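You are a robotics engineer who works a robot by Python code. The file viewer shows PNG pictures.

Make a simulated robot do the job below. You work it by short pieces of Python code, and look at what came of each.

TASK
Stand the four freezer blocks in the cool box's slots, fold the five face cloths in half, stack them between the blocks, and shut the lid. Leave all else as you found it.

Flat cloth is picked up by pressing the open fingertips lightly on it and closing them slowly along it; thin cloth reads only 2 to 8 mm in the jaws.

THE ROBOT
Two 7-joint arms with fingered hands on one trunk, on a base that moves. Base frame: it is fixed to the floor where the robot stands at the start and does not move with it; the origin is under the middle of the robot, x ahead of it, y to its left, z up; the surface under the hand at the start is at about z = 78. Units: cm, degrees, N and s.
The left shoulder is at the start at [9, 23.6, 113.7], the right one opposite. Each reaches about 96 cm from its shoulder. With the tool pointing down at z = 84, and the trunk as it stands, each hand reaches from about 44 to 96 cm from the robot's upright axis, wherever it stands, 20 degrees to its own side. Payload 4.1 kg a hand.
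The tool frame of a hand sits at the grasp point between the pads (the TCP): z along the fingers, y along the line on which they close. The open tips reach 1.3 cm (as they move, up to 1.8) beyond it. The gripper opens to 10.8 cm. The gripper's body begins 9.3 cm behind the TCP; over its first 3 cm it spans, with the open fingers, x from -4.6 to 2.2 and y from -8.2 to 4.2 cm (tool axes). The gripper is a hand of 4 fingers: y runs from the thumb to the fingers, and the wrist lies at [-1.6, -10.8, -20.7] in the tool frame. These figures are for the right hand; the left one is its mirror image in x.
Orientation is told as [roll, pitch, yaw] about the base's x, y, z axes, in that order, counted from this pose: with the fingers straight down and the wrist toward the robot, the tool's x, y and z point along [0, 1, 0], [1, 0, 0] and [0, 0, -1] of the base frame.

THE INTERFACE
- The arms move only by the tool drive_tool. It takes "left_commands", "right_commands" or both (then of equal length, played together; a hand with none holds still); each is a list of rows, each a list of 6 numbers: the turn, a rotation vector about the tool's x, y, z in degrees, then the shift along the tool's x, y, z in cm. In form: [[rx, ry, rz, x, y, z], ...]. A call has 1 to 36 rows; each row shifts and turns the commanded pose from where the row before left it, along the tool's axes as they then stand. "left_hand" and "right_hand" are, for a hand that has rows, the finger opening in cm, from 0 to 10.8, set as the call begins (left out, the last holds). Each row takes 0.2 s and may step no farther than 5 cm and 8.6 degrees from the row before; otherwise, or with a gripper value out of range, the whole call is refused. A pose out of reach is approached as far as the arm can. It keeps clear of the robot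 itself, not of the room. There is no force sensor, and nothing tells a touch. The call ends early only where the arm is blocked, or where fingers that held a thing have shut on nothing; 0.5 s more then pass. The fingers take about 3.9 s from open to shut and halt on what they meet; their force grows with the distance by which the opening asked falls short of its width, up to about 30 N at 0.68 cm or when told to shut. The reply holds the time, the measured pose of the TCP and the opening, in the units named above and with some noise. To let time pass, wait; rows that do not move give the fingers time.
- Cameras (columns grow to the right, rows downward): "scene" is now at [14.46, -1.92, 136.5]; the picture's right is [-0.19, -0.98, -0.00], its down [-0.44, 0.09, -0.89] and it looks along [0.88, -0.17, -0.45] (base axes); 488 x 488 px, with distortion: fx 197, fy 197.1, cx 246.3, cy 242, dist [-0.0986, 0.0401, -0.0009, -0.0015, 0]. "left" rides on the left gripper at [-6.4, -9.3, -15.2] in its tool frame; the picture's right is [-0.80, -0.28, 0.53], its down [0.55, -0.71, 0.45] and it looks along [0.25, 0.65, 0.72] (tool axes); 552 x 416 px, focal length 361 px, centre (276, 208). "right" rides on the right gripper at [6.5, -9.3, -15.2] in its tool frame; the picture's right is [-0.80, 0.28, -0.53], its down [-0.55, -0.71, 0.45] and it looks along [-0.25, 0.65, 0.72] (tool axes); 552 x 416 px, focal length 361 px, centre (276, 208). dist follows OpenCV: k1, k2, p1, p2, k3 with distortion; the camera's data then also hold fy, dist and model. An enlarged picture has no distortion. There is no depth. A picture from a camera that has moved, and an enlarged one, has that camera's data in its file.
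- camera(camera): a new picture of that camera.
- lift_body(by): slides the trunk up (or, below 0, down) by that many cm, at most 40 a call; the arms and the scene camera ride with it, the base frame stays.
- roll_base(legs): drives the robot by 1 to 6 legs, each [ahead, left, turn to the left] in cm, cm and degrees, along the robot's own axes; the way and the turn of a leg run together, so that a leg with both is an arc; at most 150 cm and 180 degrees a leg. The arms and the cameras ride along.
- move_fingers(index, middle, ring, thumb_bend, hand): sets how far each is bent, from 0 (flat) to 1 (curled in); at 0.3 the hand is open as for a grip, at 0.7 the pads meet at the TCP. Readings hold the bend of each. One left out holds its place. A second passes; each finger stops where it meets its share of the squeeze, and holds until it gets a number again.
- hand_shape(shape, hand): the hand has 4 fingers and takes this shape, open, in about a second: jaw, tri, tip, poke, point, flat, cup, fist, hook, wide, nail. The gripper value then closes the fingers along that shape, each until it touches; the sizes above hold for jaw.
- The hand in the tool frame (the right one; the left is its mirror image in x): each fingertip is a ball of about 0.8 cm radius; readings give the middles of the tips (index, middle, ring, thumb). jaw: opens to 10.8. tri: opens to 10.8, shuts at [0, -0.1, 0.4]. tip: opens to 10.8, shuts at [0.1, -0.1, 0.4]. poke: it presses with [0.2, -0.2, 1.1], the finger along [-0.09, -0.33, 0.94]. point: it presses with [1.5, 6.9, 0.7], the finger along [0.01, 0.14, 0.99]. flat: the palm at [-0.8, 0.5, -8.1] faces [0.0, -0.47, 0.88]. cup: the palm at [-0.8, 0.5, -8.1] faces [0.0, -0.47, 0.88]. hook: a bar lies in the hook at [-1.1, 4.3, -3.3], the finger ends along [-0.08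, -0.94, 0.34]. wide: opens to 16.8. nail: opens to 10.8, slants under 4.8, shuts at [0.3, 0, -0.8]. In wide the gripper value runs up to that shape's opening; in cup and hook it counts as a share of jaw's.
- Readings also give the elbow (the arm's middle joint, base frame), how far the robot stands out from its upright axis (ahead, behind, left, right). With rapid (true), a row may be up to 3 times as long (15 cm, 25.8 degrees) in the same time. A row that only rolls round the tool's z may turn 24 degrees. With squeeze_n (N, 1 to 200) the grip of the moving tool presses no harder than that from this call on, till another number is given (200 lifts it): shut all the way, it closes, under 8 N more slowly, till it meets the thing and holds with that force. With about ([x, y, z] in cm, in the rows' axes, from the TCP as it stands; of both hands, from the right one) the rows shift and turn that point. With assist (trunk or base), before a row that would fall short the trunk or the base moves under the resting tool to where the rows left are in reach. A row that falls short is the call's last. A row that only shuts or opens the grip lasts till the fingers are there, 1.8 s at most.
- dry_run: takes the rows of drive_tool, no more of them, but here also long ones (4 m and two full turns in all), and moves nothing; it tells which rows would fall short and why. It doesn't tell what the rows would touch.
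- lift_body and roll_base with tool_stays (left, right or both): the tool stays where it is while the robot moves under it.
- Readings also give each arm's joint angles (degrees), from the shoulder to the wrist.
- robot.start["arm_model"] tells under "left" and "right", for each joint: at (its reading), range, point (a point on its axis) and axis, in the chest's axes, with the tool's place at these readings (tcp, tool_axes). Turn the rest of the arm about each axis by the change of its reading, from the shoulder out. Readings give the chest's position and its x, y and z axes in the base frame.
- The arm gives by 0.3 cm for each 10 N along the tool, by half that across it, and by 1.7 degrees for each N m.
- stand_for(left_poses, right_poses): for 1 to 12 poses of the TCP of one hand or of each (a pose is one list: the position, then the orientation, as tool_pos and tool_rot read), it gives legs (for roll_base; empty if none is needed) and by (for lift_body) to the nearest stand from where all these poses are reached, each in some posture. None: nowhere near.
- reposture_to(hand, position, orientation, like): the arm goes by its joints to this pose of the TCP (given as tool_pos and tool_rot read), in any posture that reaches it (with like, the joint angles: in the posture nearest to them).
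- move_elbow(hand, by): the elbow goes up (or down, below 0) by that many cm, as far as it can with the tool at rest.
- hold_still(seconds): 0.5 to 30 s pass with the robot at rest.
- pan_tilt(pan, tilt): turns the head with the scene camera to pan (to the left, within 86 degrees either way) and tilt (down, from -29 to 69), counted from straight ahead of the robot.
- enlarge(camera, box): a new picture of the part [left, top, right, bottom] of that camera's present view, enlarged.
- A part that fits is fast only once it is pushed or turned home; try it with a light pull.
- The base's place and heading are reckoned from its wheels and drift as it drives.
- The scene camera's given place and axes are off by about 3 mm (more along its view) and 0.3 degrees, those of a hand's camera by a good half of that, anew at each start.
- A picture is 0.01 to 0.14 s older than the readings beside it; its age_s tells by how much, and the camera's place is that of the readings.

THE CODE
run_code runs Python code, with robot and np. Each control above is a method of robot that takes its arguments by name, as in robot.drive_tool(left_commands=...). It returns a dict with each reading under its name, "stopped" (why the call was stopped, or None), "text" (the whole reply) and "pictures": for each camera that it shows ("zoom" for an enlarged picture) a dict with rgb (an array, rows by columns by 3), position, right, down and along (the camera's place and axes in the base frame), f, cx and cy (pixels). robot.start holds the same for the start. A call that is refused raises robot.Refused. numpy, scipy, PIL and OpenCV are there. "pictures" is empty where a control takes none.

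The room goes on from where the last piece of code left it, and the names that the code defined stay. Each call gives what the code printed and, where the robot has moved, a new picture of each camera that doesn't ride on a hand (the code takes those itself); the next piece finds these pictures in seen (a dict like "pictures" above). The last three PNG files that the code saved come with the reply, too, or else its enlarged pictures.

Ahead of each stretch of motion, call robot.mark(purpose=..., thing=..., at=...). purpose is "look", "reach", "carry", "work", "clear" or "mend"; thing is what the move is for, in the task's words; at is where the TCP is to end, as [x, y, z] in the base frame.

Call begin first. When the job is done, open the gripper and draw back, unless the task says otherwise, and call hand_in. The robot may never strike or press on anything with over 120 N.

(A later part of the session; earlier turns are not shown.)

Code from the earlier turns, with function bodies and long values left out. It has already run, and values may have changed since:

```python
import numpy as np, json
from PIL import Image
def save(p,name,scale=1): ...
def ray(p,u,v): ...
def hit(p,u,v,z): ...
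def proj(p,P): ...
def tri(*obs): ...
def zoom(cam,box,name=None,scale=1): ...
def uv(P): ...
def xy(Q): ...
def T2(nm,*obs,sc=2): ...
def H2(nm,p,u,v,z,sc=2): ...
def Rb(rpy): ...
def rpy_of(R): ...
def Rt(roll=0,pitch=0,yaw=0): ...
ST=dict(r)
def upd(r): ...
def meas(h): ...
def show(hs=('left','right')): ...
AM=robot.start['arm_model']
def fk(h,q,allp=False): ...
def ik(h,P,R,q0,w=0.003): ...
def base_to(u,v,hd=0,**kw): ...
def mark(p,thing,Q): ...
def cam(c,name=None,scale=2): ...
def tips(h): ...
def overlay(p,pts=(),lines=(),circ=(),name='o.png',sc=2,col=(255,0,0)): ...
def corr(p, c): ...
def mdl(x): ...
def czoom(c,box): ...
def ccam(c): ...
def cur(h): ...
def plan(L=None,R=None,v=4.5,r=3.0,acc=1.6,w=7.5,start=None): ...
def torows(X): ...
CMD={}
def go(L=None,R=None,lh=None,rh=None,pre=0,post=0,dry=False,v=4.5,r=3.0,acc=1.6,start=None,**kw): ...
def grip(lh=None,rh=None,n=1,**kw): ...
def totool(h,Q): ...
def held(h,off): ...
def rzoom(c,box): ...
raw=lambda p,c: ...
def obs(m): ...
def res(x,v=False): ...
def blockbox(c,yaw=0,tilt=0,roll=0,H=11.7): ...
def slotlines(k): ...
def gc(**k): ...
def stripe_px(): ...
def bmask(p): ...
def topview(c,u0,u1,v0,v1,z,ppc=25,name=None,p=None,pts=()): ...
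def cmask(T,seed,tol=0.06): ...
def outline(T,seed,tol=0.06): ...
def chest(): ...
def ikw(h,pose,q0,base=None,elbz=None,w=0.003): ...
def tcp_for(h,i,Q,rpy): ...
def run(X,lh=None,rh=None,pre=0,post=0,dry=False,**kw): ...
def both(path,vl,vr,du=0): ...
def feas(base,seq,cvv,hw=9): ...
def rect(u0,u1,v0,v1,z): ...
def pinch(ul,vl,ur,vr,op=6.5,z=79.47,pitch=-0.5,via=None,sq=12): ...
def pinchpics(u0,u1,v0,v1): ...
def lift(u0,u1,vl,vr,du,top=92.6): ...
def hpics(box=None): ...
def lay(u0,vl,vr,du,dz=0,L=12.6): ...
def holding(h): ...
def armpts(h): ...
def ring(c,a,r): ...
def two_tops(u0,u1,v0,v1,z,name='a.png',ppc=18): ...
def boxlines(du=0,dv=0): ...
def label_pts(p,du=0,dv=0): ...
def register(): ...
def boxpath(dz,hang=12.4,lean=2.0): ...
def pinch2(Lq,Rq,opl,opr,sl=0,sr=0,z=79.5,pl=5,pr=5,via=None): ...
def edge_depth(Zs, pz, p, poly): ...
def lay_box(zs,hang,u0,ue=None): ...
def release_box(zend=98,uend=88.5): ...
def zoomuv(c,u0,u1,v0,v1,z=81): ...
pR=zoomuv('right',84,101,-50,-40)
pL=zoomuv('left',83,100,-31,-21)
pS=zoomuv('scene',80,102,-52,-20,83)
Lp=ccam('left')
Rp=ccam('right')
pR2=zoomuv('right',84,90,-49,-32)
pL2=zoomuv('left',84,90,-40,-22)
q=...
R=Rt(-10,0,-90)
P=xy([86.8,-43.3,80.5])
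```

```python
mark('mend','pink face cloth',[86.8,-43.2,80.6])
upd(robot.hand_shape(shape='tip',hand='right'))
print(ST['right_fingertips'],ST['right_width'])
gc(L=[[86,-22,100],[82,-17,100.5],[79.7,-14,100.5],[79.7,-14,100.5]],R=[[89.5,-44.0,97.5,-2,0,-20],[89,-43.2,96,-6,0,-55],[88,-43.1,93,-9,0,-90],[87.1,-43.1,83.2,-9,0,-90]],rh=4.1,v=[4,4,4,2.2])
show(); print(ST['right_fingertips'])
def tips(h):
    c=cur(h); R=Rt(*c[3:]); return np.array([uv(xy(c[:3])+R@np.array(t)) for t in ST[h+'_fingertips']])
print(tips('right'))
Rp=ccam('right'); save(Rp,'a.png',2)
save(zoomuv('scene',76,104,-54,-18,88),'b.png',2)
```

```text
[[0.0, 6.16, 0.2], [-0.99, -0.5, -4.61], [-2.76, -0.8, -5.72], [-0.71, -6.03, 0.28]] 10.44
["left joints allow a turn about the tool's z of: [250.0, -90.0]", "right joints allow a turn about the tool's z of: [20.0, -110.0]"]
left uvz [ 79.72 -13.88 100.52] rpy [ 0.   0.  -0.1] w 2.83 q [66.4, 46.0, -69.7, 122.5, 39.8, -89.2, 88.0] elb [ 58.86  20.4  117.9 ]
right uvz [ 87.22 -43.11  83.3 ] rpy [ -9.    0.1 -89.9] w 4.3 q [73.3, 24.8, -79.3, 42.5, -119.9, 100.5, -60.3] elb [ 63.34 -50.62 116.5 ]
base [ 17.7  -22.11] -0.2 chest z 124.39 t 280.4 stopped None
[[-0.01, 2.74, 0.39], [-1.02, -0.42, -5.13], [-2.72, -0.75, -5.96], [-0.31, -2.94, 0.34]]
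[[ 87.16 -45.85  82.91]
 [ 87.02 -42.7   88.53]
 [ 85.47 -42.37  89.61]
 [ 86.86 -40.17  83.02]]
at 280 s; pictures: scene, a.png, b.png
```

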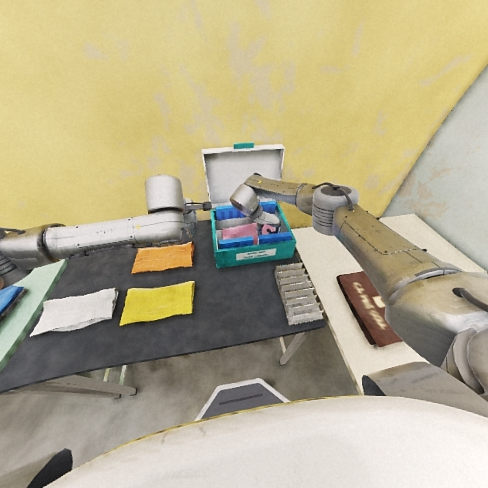

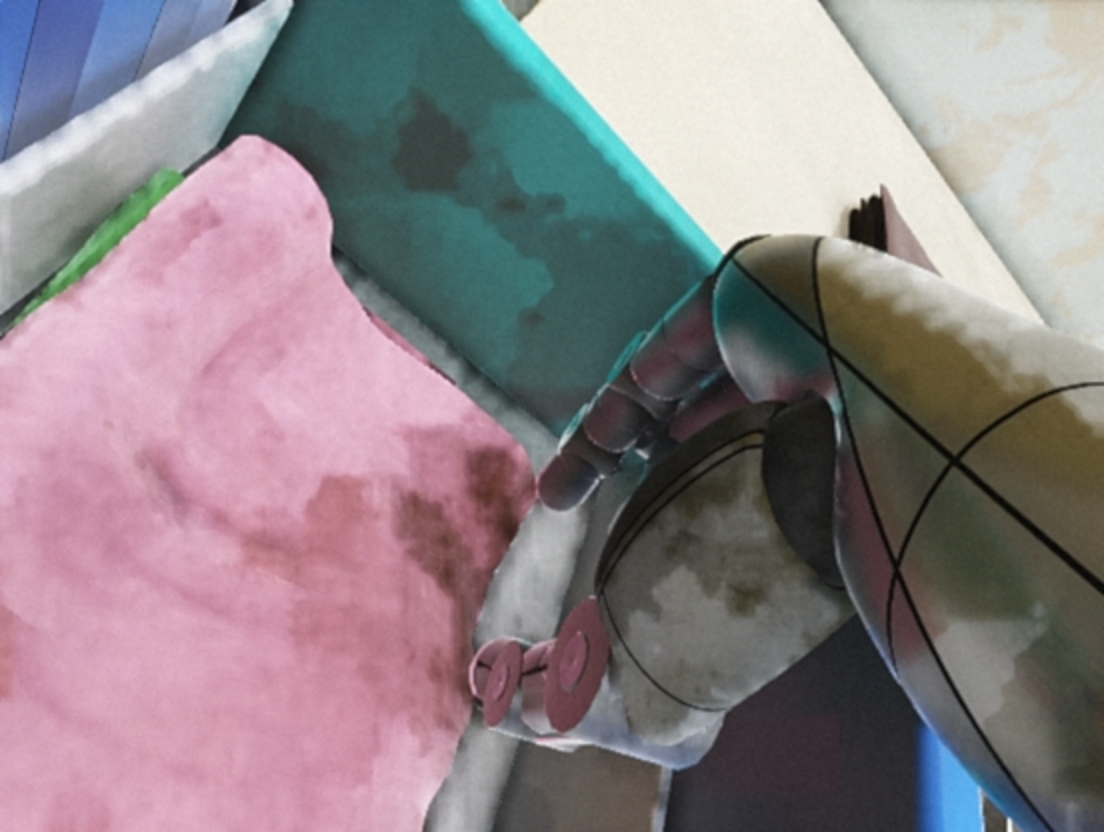

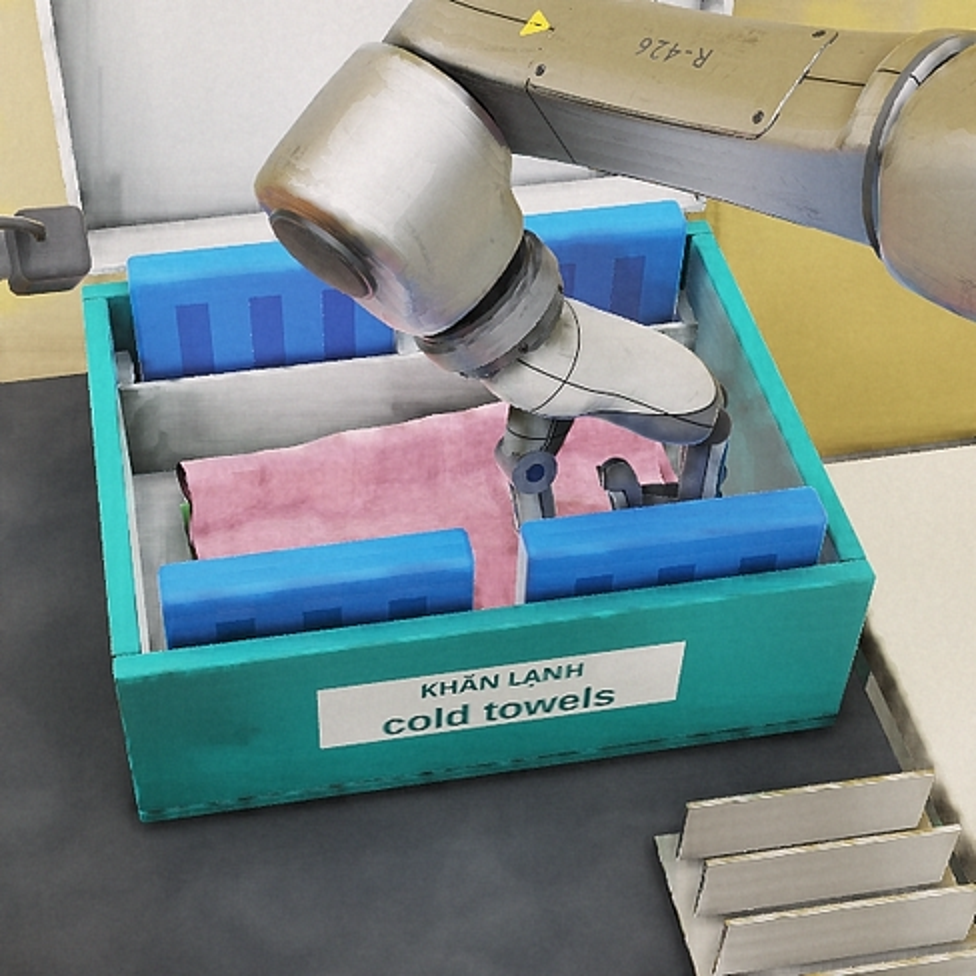

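```python
T2('top R corner',(pR,578,755),(Rp,537,492))
T2('bot R corner',(pR,720,556),(Rp,425,362))
# edge points of the pink near edge from the two views
for z in (79.5,80.0,80.5,81.0,81.5):
    A=np.array([uv(hit(pR,(x+.5)/2-.5,(y+.5)/2-.5,z)) for x,y in ((578,755),(500,706),(430,660),(350,627),(250,596),(150,558))])
    B=np.array([uv(hit(Rp,(x+.5)/2-.5,(y+.5)/2-.5,z)) for x,y in ((537,492),(520,530),(497,568),(478,615),(470,712),(450,770))])
    print(z,A[:,:2].round(1).tolist()); print('   ',B[:,:2].round(1).tolist())
print(uv(Rp['position']))
save(zoomuv('right',84,94,-50,-37,80.3),'a.png',2)
```

```text
top R corner [ 86.08 -47.58  79.75] [0.0, 0.0]
bot R corner [ 91.42 -49.19  79.01] [0.27, 0.27]
79.5 [[86.1, -47.6], [86.3, -45.7], [86.5, -43.9], [86.4, -42.2], [86.1, -40.2], [86.0, -38.2]]
    [[85.9, -47.8], [86.0, -46.1], [86.3, -44.4], [86.3, -42.7], [85.4, -40.2], [85.3, -38.6]]
80.0 [[86.0, -47.5], [86.2, -45.6], [86.4, -43.8], [86.3, -42.1], [86.1, -40.1], [85.9, -38.2]]
    [[86.2, -47.4], [86.3, -45.7], [86.6, -44.1], [86.6, -42.5], [85.7, -40.0], [85.6, -38.4]]
80.5 [[85.9, -47.4], [86.1, -45.5], [86.3, -43.8], [86.2, -42.0], [86.0, -40.1], [85.8, -38.2]]
    [[86.5, -47.0], [86.6, -45.4], [86.8, -43.8], [86.8, -42.2], [86.0, -39.8], [85.9, -38.3]]
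81.0 [[85.9, -47.2], [86.0, -45.3], [86.2, -43.7], [86.1, -42.0], [85.9, -40.1], [85.7, -38.2]]
    [[86.8, -46.6], [86.9, -45.0], [87.1, -43.5], [87.1, -42.0], [86.3, -39.6], [86.2, -38.2]]
81.5 [[85.8, -47.1], [85.9, -45.2], [86.1, -43.6], [86.0, -41.9], [85.8, -40.0], [85.6, -38.2]]
    [[87.1, -46.2], [87.1, -44.7], [87.4, -43.2], [87.4, -41.7], [86.6, -39.4], [86.5, -38.0]]
[ 96.14 -33.49  97.64]
at 280 s; pictures: a.png
```

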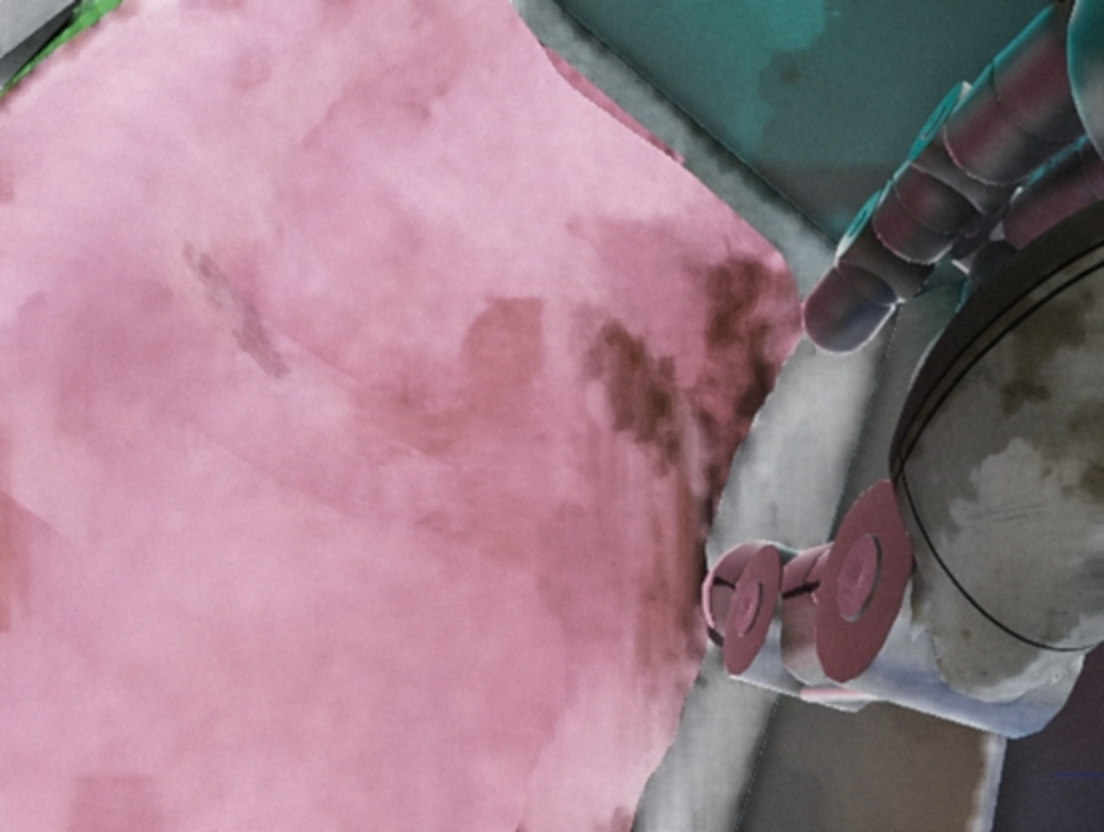

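```python
gc(R=[[87.0,-43.15,81.6,-9,-1.1,-90],[86.98,-43.15,80.46,-9,-1.1,-90]],v=[1.0,0.5],r=0.5,acc=0.6)
print(cur('right'),tips('right'))
X={'right':np.array([CMD['right']+np.r_[0,1.7*t,0,0,0,0] for t in np.linspace(0,1,8)])}
run(X,rh=0,post=4,squeeze_n=12)
print(cur('right'),ST['right_width'],ST['right_fingertips'])
save(zoomuv('right',83,96,-51,-35,80.3),'a.png',2)
```

```text
["right joints allow a turn about the tool's z of: [10.0, -110.0]"]
[ 86.99 -43.18  80.59  -8.9   -1.   -89.9 ] [[ 87.06 -45.3   80.46]
 [ 86.89 -42.66  86.04]
 [ 85.27 -42.33  87.1 ]
 [ 86.81 -41.04  80.39]]
["right joints allow a turn about the tool's z of: [10.0, -110.0]"]
[ 87.08 -41.47  80.57  -8.9   -1.1  -90.  ] 0.0 [[0.2, 0.46, 0.52], [-0.86, -0.46, -5.93], [-2.74, -0.68, -6.81], [0.06, -0.62, 0.37]]
at 285 s; pictures: scene, a.png
```

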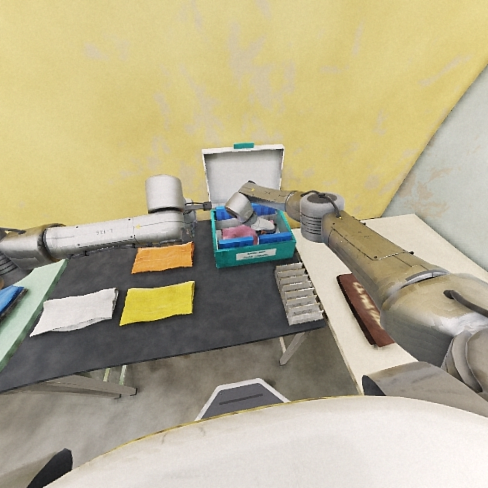

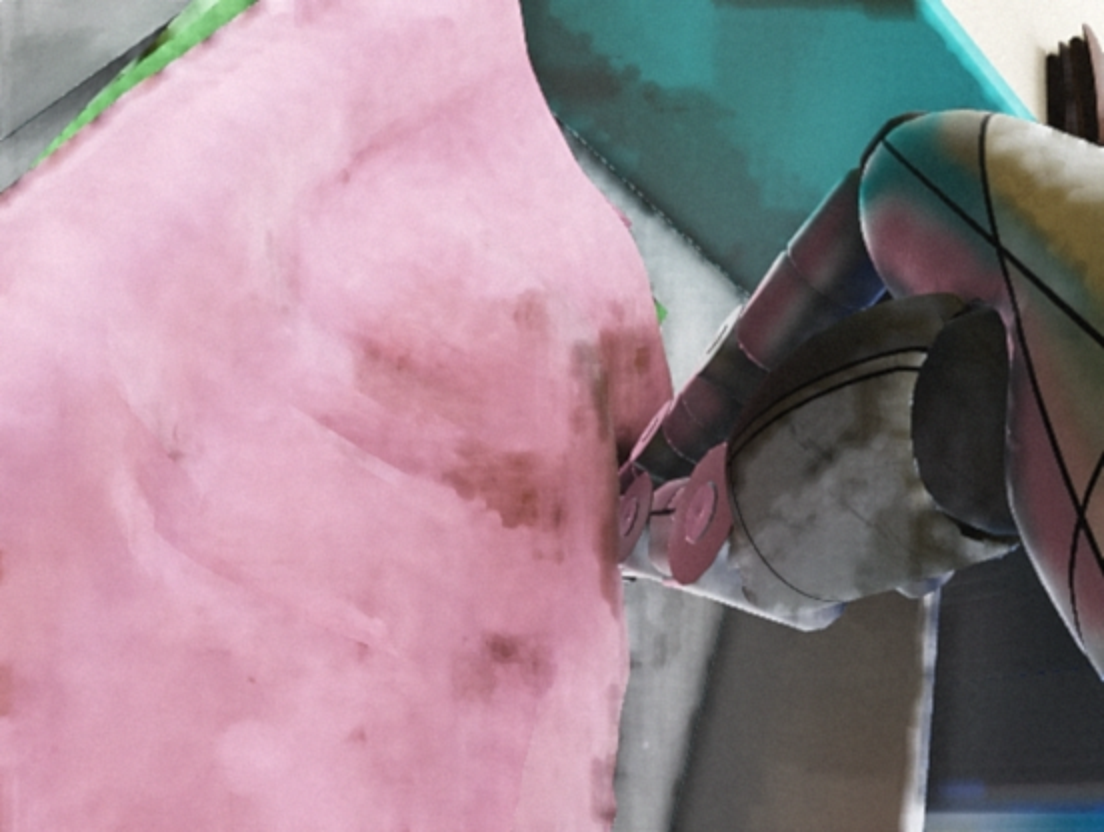

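```python
R0=ccam('right'); save(R0,'b.png',2)
gc(R=[[87.6,-41.7,82.6,-7,-1.1,-90]],v=0.8,acc=0.5)
print(cur('right'),ST['right_width'],ST['right_fingertips'])
R1=ccam('right'); save(R1,'a.png',2)
```

```text
["right joints allow a turn about the tool's z of: [20.0, -110.0]"]
[ 87.62 -41.67  82.67  -7.    -1.   -89.9 ] 0.0 [[0.22, 0.37, 0.33], [-0.99, -0.31, -6.28], [-2.71, -0.41, -7.09], [0.06, -0.62, 0.37]]
at 287 s; pictures: scene, b.png, a.png
```

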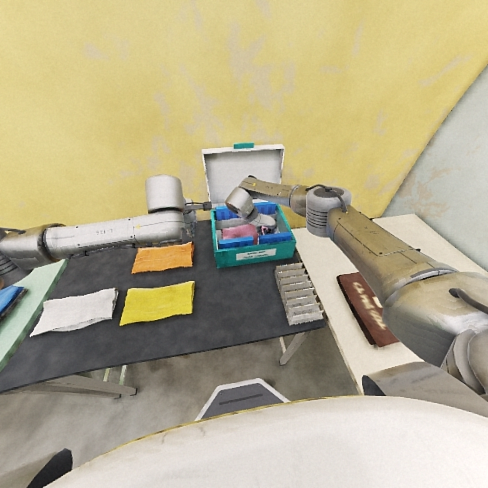

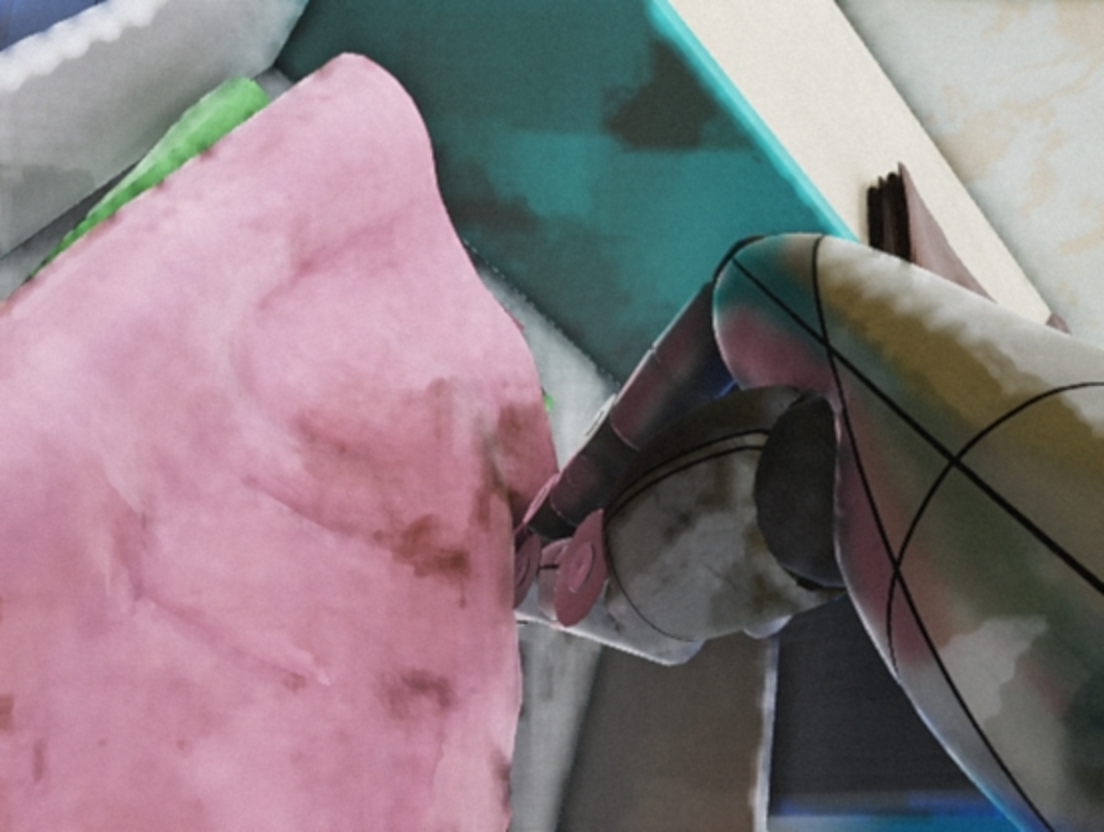

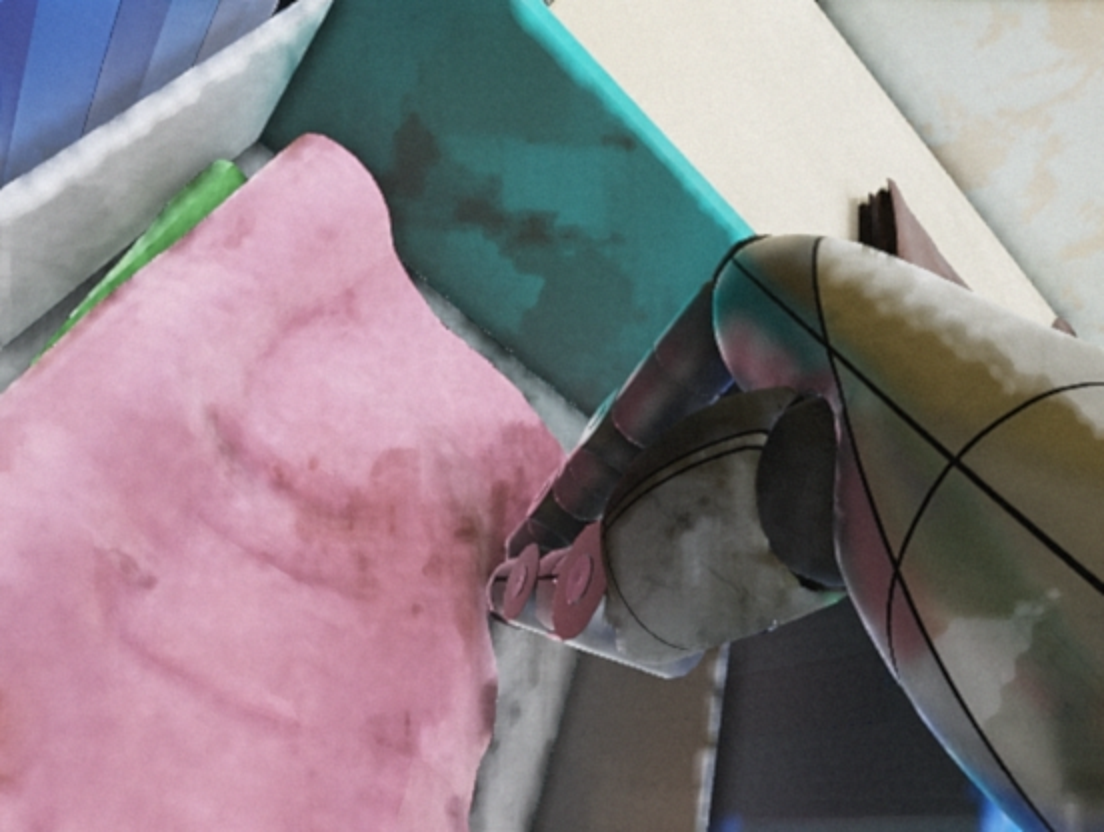

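```python
mark('mend','pink face cloth',[88.0,-42.9,80.8])
gc(R=[[87.9,-42.8,83.0,-7,-1.1,-90]],rh=5.6,v=0.4,acc=0.3,post=6)
print(cur('right'),ST['right_width'],ST['right_fingertips']); print(tips('right'))
R2=ccam('right'); save(R2,'a.png',2)
topview('right',82,102,-52,-32,80.2,ppc=36,name='b.png',p=R2,pts=tips('right')[[0,3]])
```

```text
["right joints allow a turn about the tool's z of: [20.0, -110.0]"]
[ 87.95 -42.86  83.08  -7.    -1.   -90.  ] 5.78 [[-0.04, 3.59, 0.37], [-0.93, -0.42, -5.09], [-2.67, -0.72, -5.98], [-0.26, -3.58, 0.33]]
[[ 87.87 -46.45  82.78]
 [ 87.65 -42.35  88.24]
 [ 86.03 -42.03  89.33]
 [ 87.65 -39.28  82.72]]
at 289 s; pictures: scene, a.png, b.png
```

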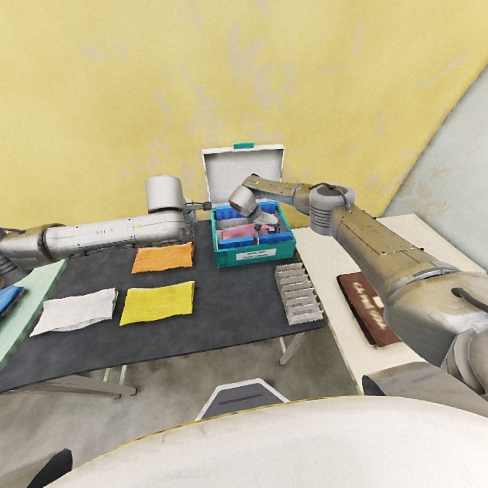

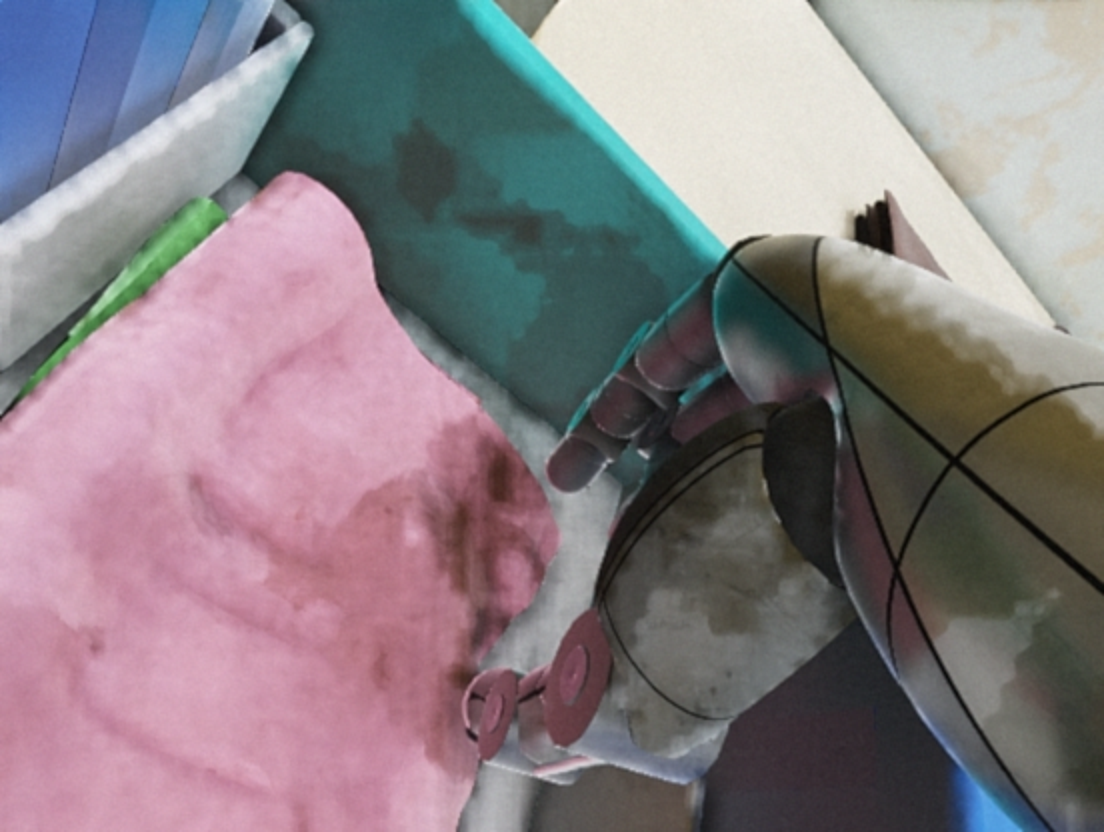

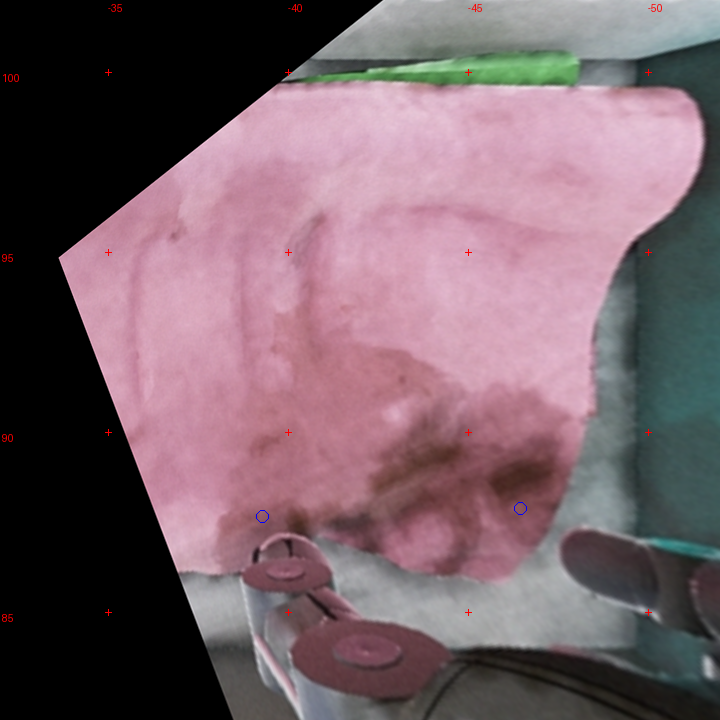

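```python
gc(R=[[88.35,-42.65,81.8,-7,-0.5,-90],[88.35,-42.6,80.72,-7,-0.5,-90]],v=[0.9,0.5],r=0.5,acc=0.6)
print(cur('right'),tips('right'))
X={'right':np.array([CMD['right']+np.r_[0,1.6*t,0,0,0,0] for t in np.linspace(0,1,10)])}
run(X,rh=0,post=5,squeeze_n=12)
print(cur('right'),ST['right_width'],ST['right_fingertips'])
R3=ccam('right'); save(R3,'a.png',2)
```

```text
["right joints allow a turn about the tool's z of: [10.0, -110.0]"]
[ 88.39 -42.61  80.82  -7.1   -0.5  -89.9 ] [[ 88.31 -46.2   80.49]
 [ 88.09 -42.15  85.98]
 [ 86.48 -41.84  87.08]
 [ 88.08 -39.03  80.49]]
["right joints allow a turn about the tool's z of: [10.0, -110.0]"]
[ 88.42 -41.01  80.88  -7.1   -0.5  -90.  ] 0.0 [[0.14, 0.42, 0.42], [-0.94, -0.39, -5.68], [-2.68, -0.87, -6.36], [-0.01, -1.51, 0.39]]
at 294 s; pictures: scene, a.png
```

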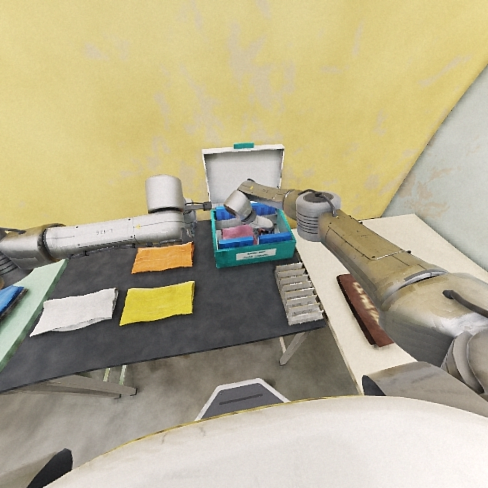

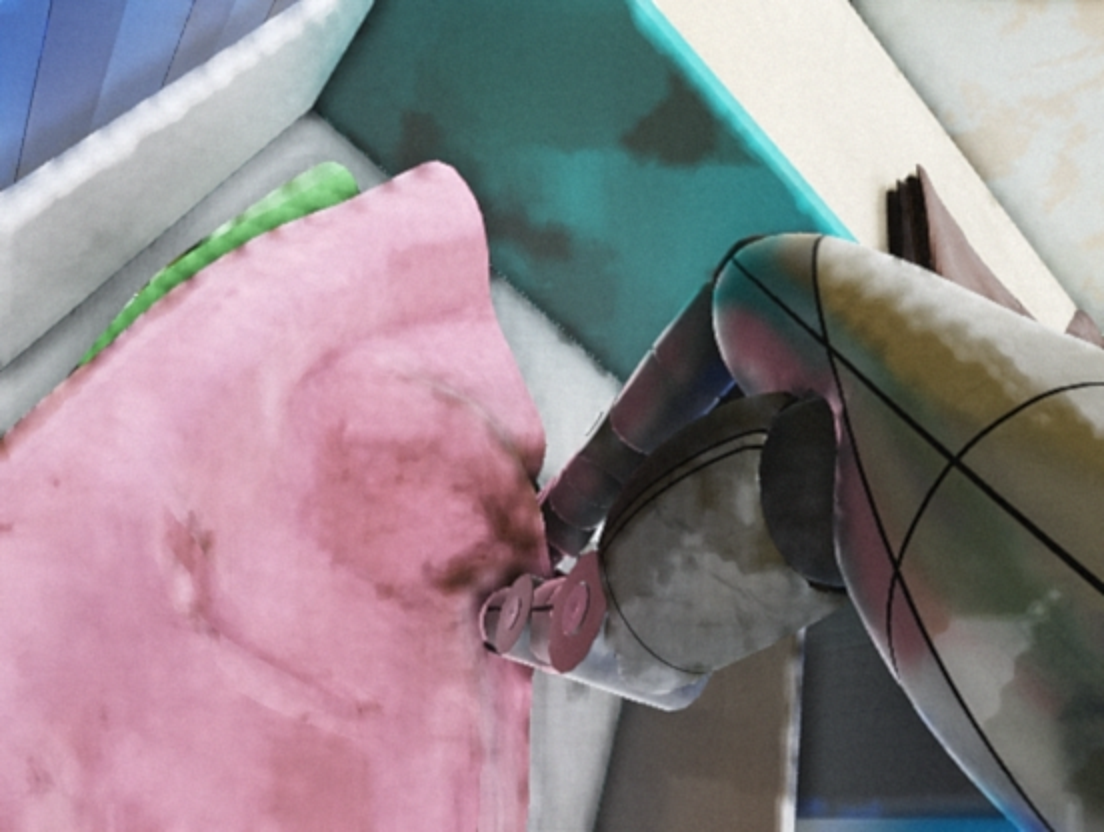

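```python
topview('right',82,102,-52,-32,80.5,ppc=36,name='b.png',p=R3,pts=tips('right')[[0,3]])
gc(R=[[88.7,-41.6,83.2,-5,-0.5,-90]],v=0.8,acc=0.5)
print(cur('right'),ST['right_width'],ST['right_fingertips'])
R4=ccam('right'); save(R4,'a.png',2)
save(zoomuv('scene',80,102,-54,-20,84),'c.png',2)
```

```text
["right joints allow a turn about the tool's z of: [20.0, -110.0]"]
[ 88.75 -41.61  83.24  -5.3   -0.9  -89.9 ] 0.0 [[0.19, 0.61, 0.52], [-0.9, -0.15, -6.34], [-2.67, -0.44, -7.08], [0.0, -1.42, 0.46]]
at 295 s; pictures: scene, b.png, a.png, c.png
```

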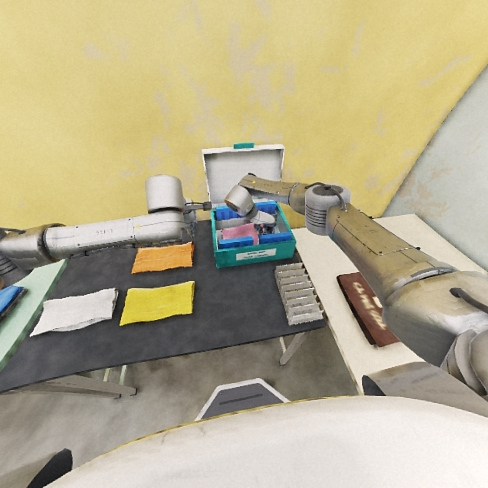

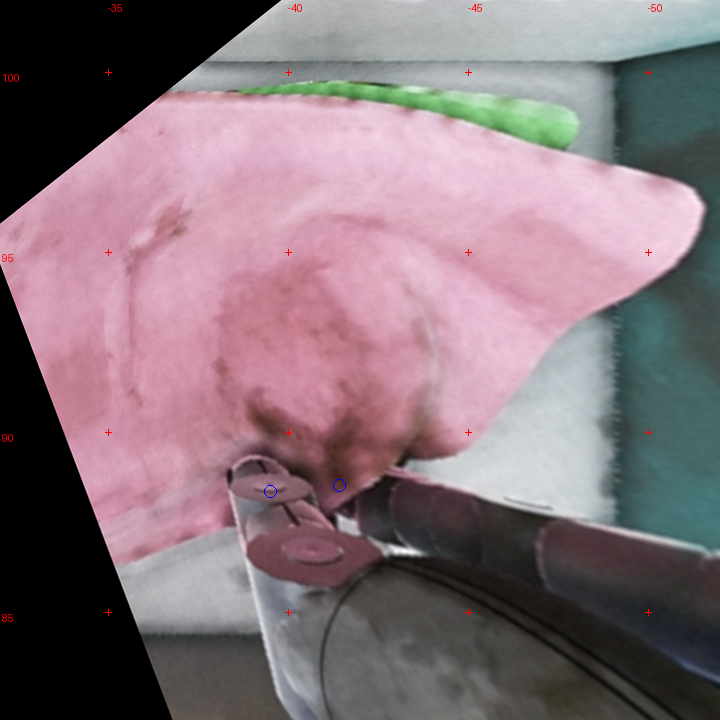

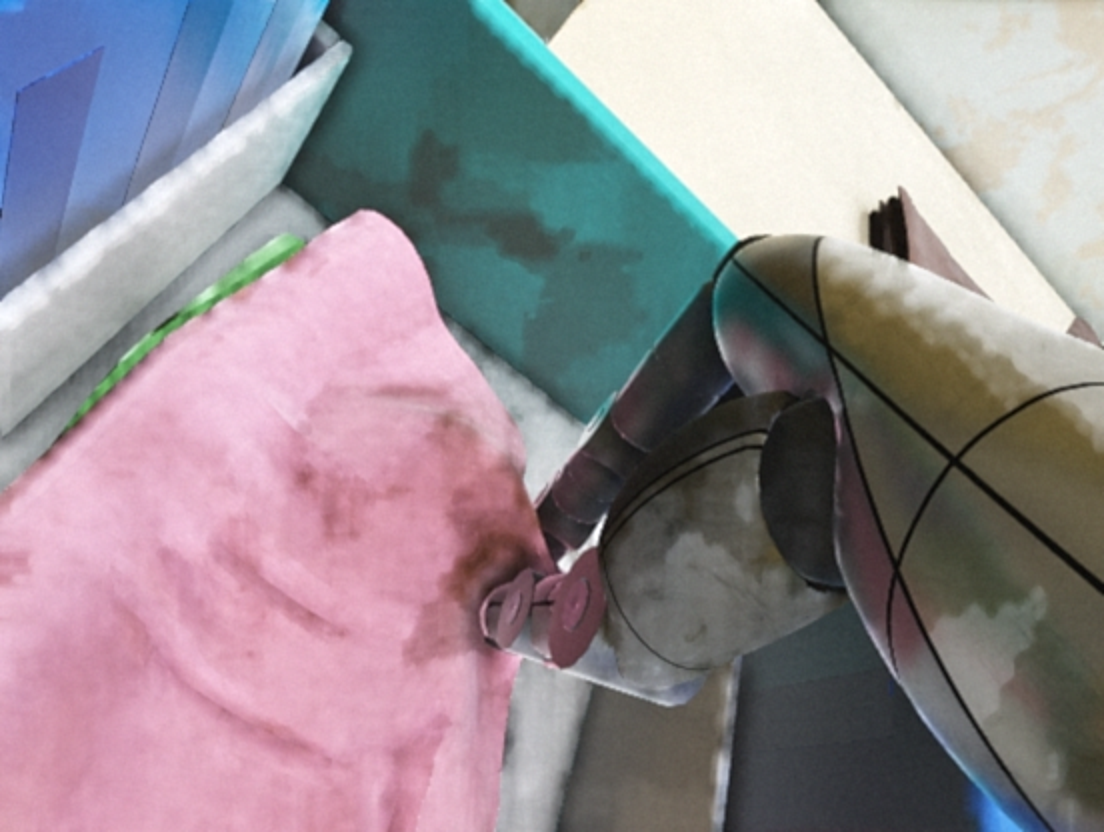

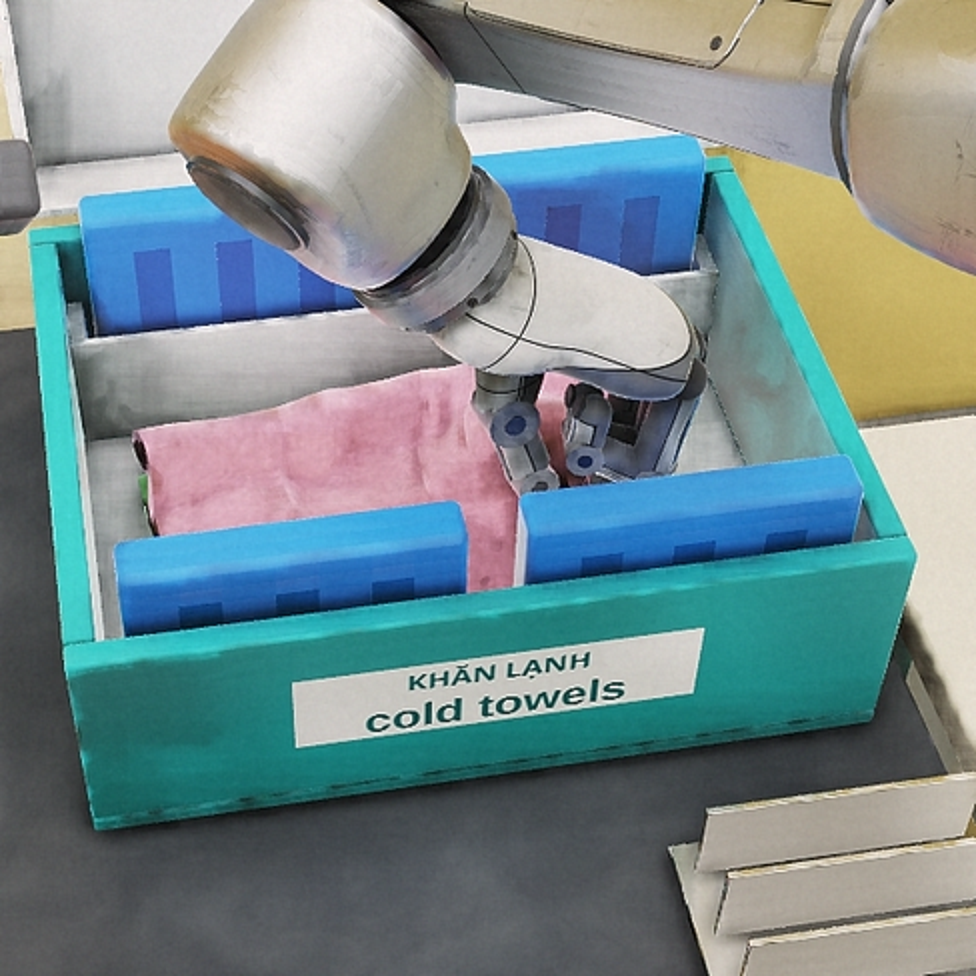

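```python
gc(R=[[91.0,-42.2,84.0,-2,-0.5,-88]],v=0.8,acc=0.5)
print(cur('right'),ST['right_width'],ST['right_fingertips'])
R5=ccam('right'); save(R5,'a.png',2)
ims=[]
for p in (R2,R3,R4,R5):
    topview('right',84,102,-53,-33,80.5,ppc=24,name='/tmp/t.png',p=p); ims.append(np.array(Image.open('/tmp/t.png')))
Image.fromarray(np.vstack([np.hstack(ims[:2]),np.hstack(ims[2:])])).save('b.png')
save(zoomuv('scene',80,102,-54,-20,84),'c.png',2)
```

```text
["right joints allow a turn about the tool's z of: [10.0, -110.0]"]
[ 91.04 -42.24  84.12  -1.8   -0.5  -88.  ] 0.0 [[0.02, 0.64, 0.5], [-0.9, -0.15, -6.34], [-2.67, -0.44, -7.08], [0.0, -1.42, 0.46]]
at 296 s; pictures: scene, t.png, b.png, c.png
```

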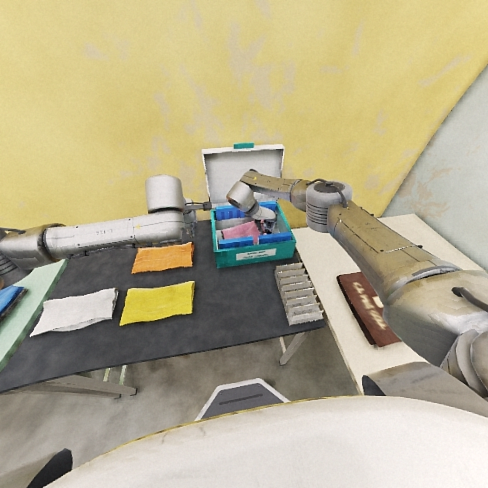

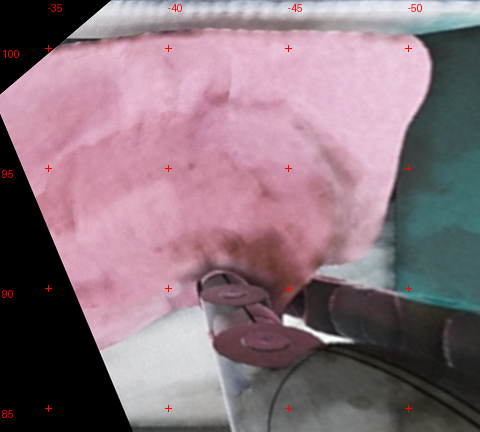

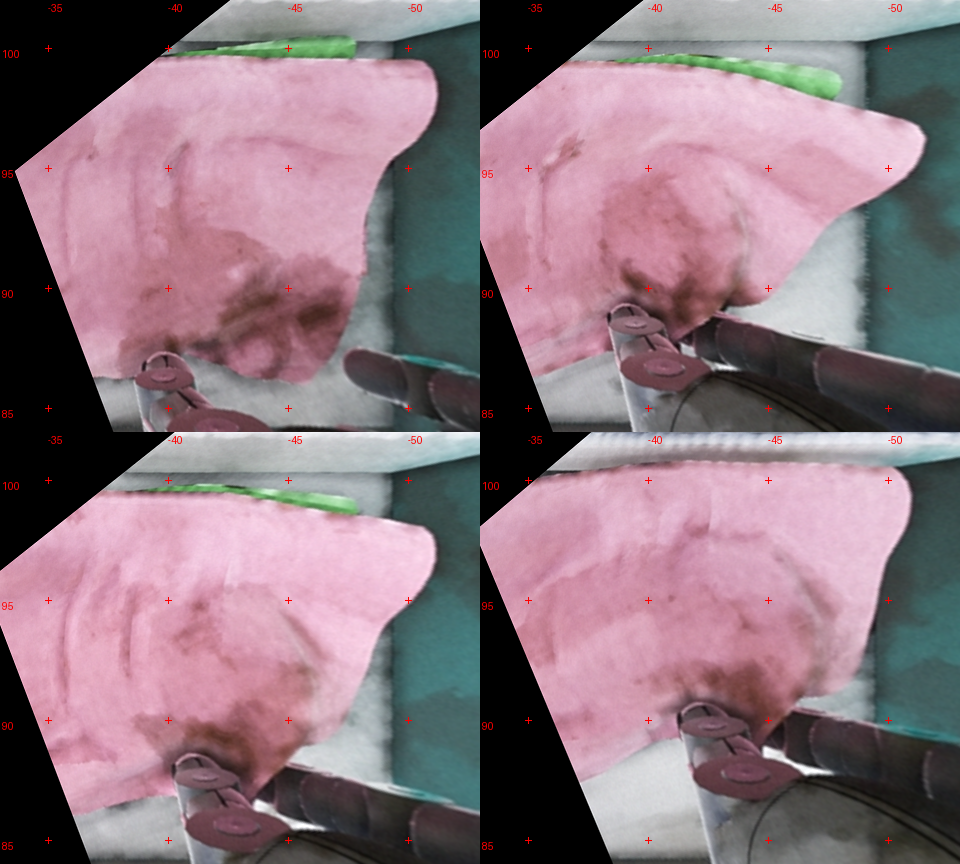

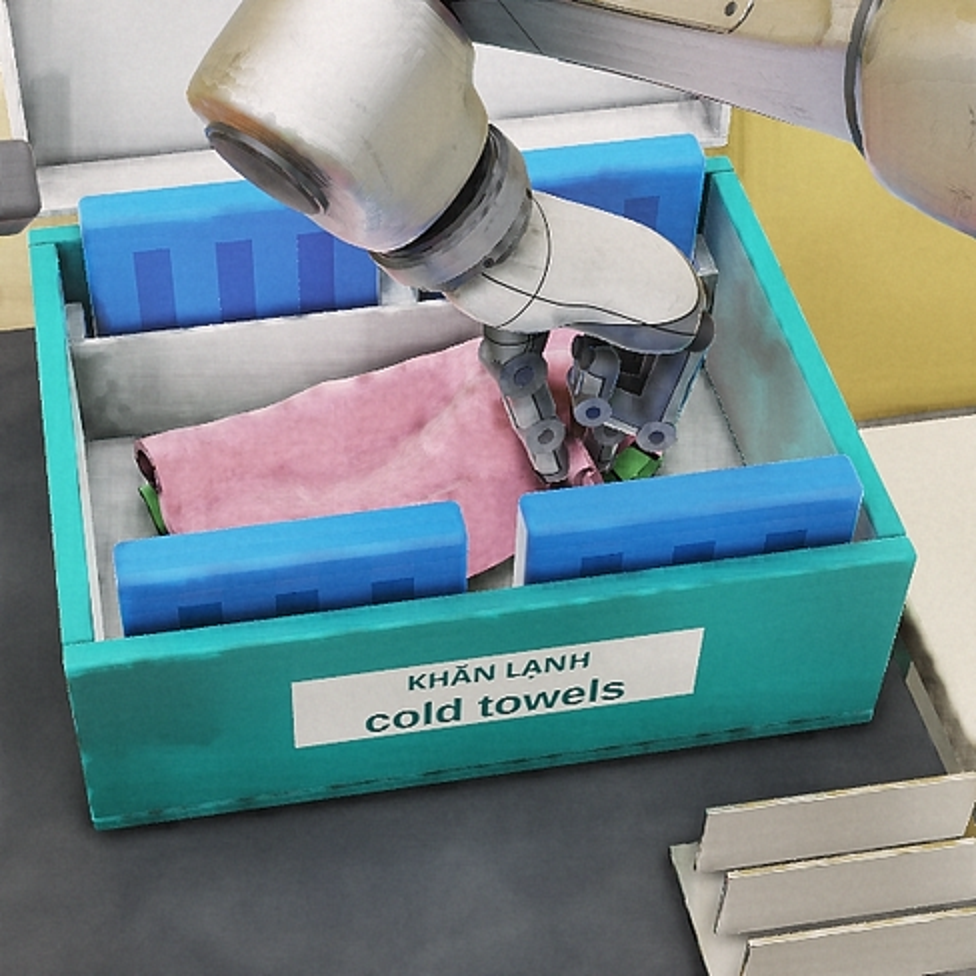

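```python
S5=zoomuv('scene',88,96,-50,-37,82); 
full=ccam('scene'); q=proj(full,xy([91,-43,82.5])); S5=czoom('scene',[q[0]-16,q[1]-16,q[0]+16,q[1]+16]); save(S5,'a.png',2)
save(R5,'b.png',2)
Lp=ccam('left'); save(Lp,'c.png',2)
```

```text
at 296 s; pictures: a.png, b.png, c.png
```

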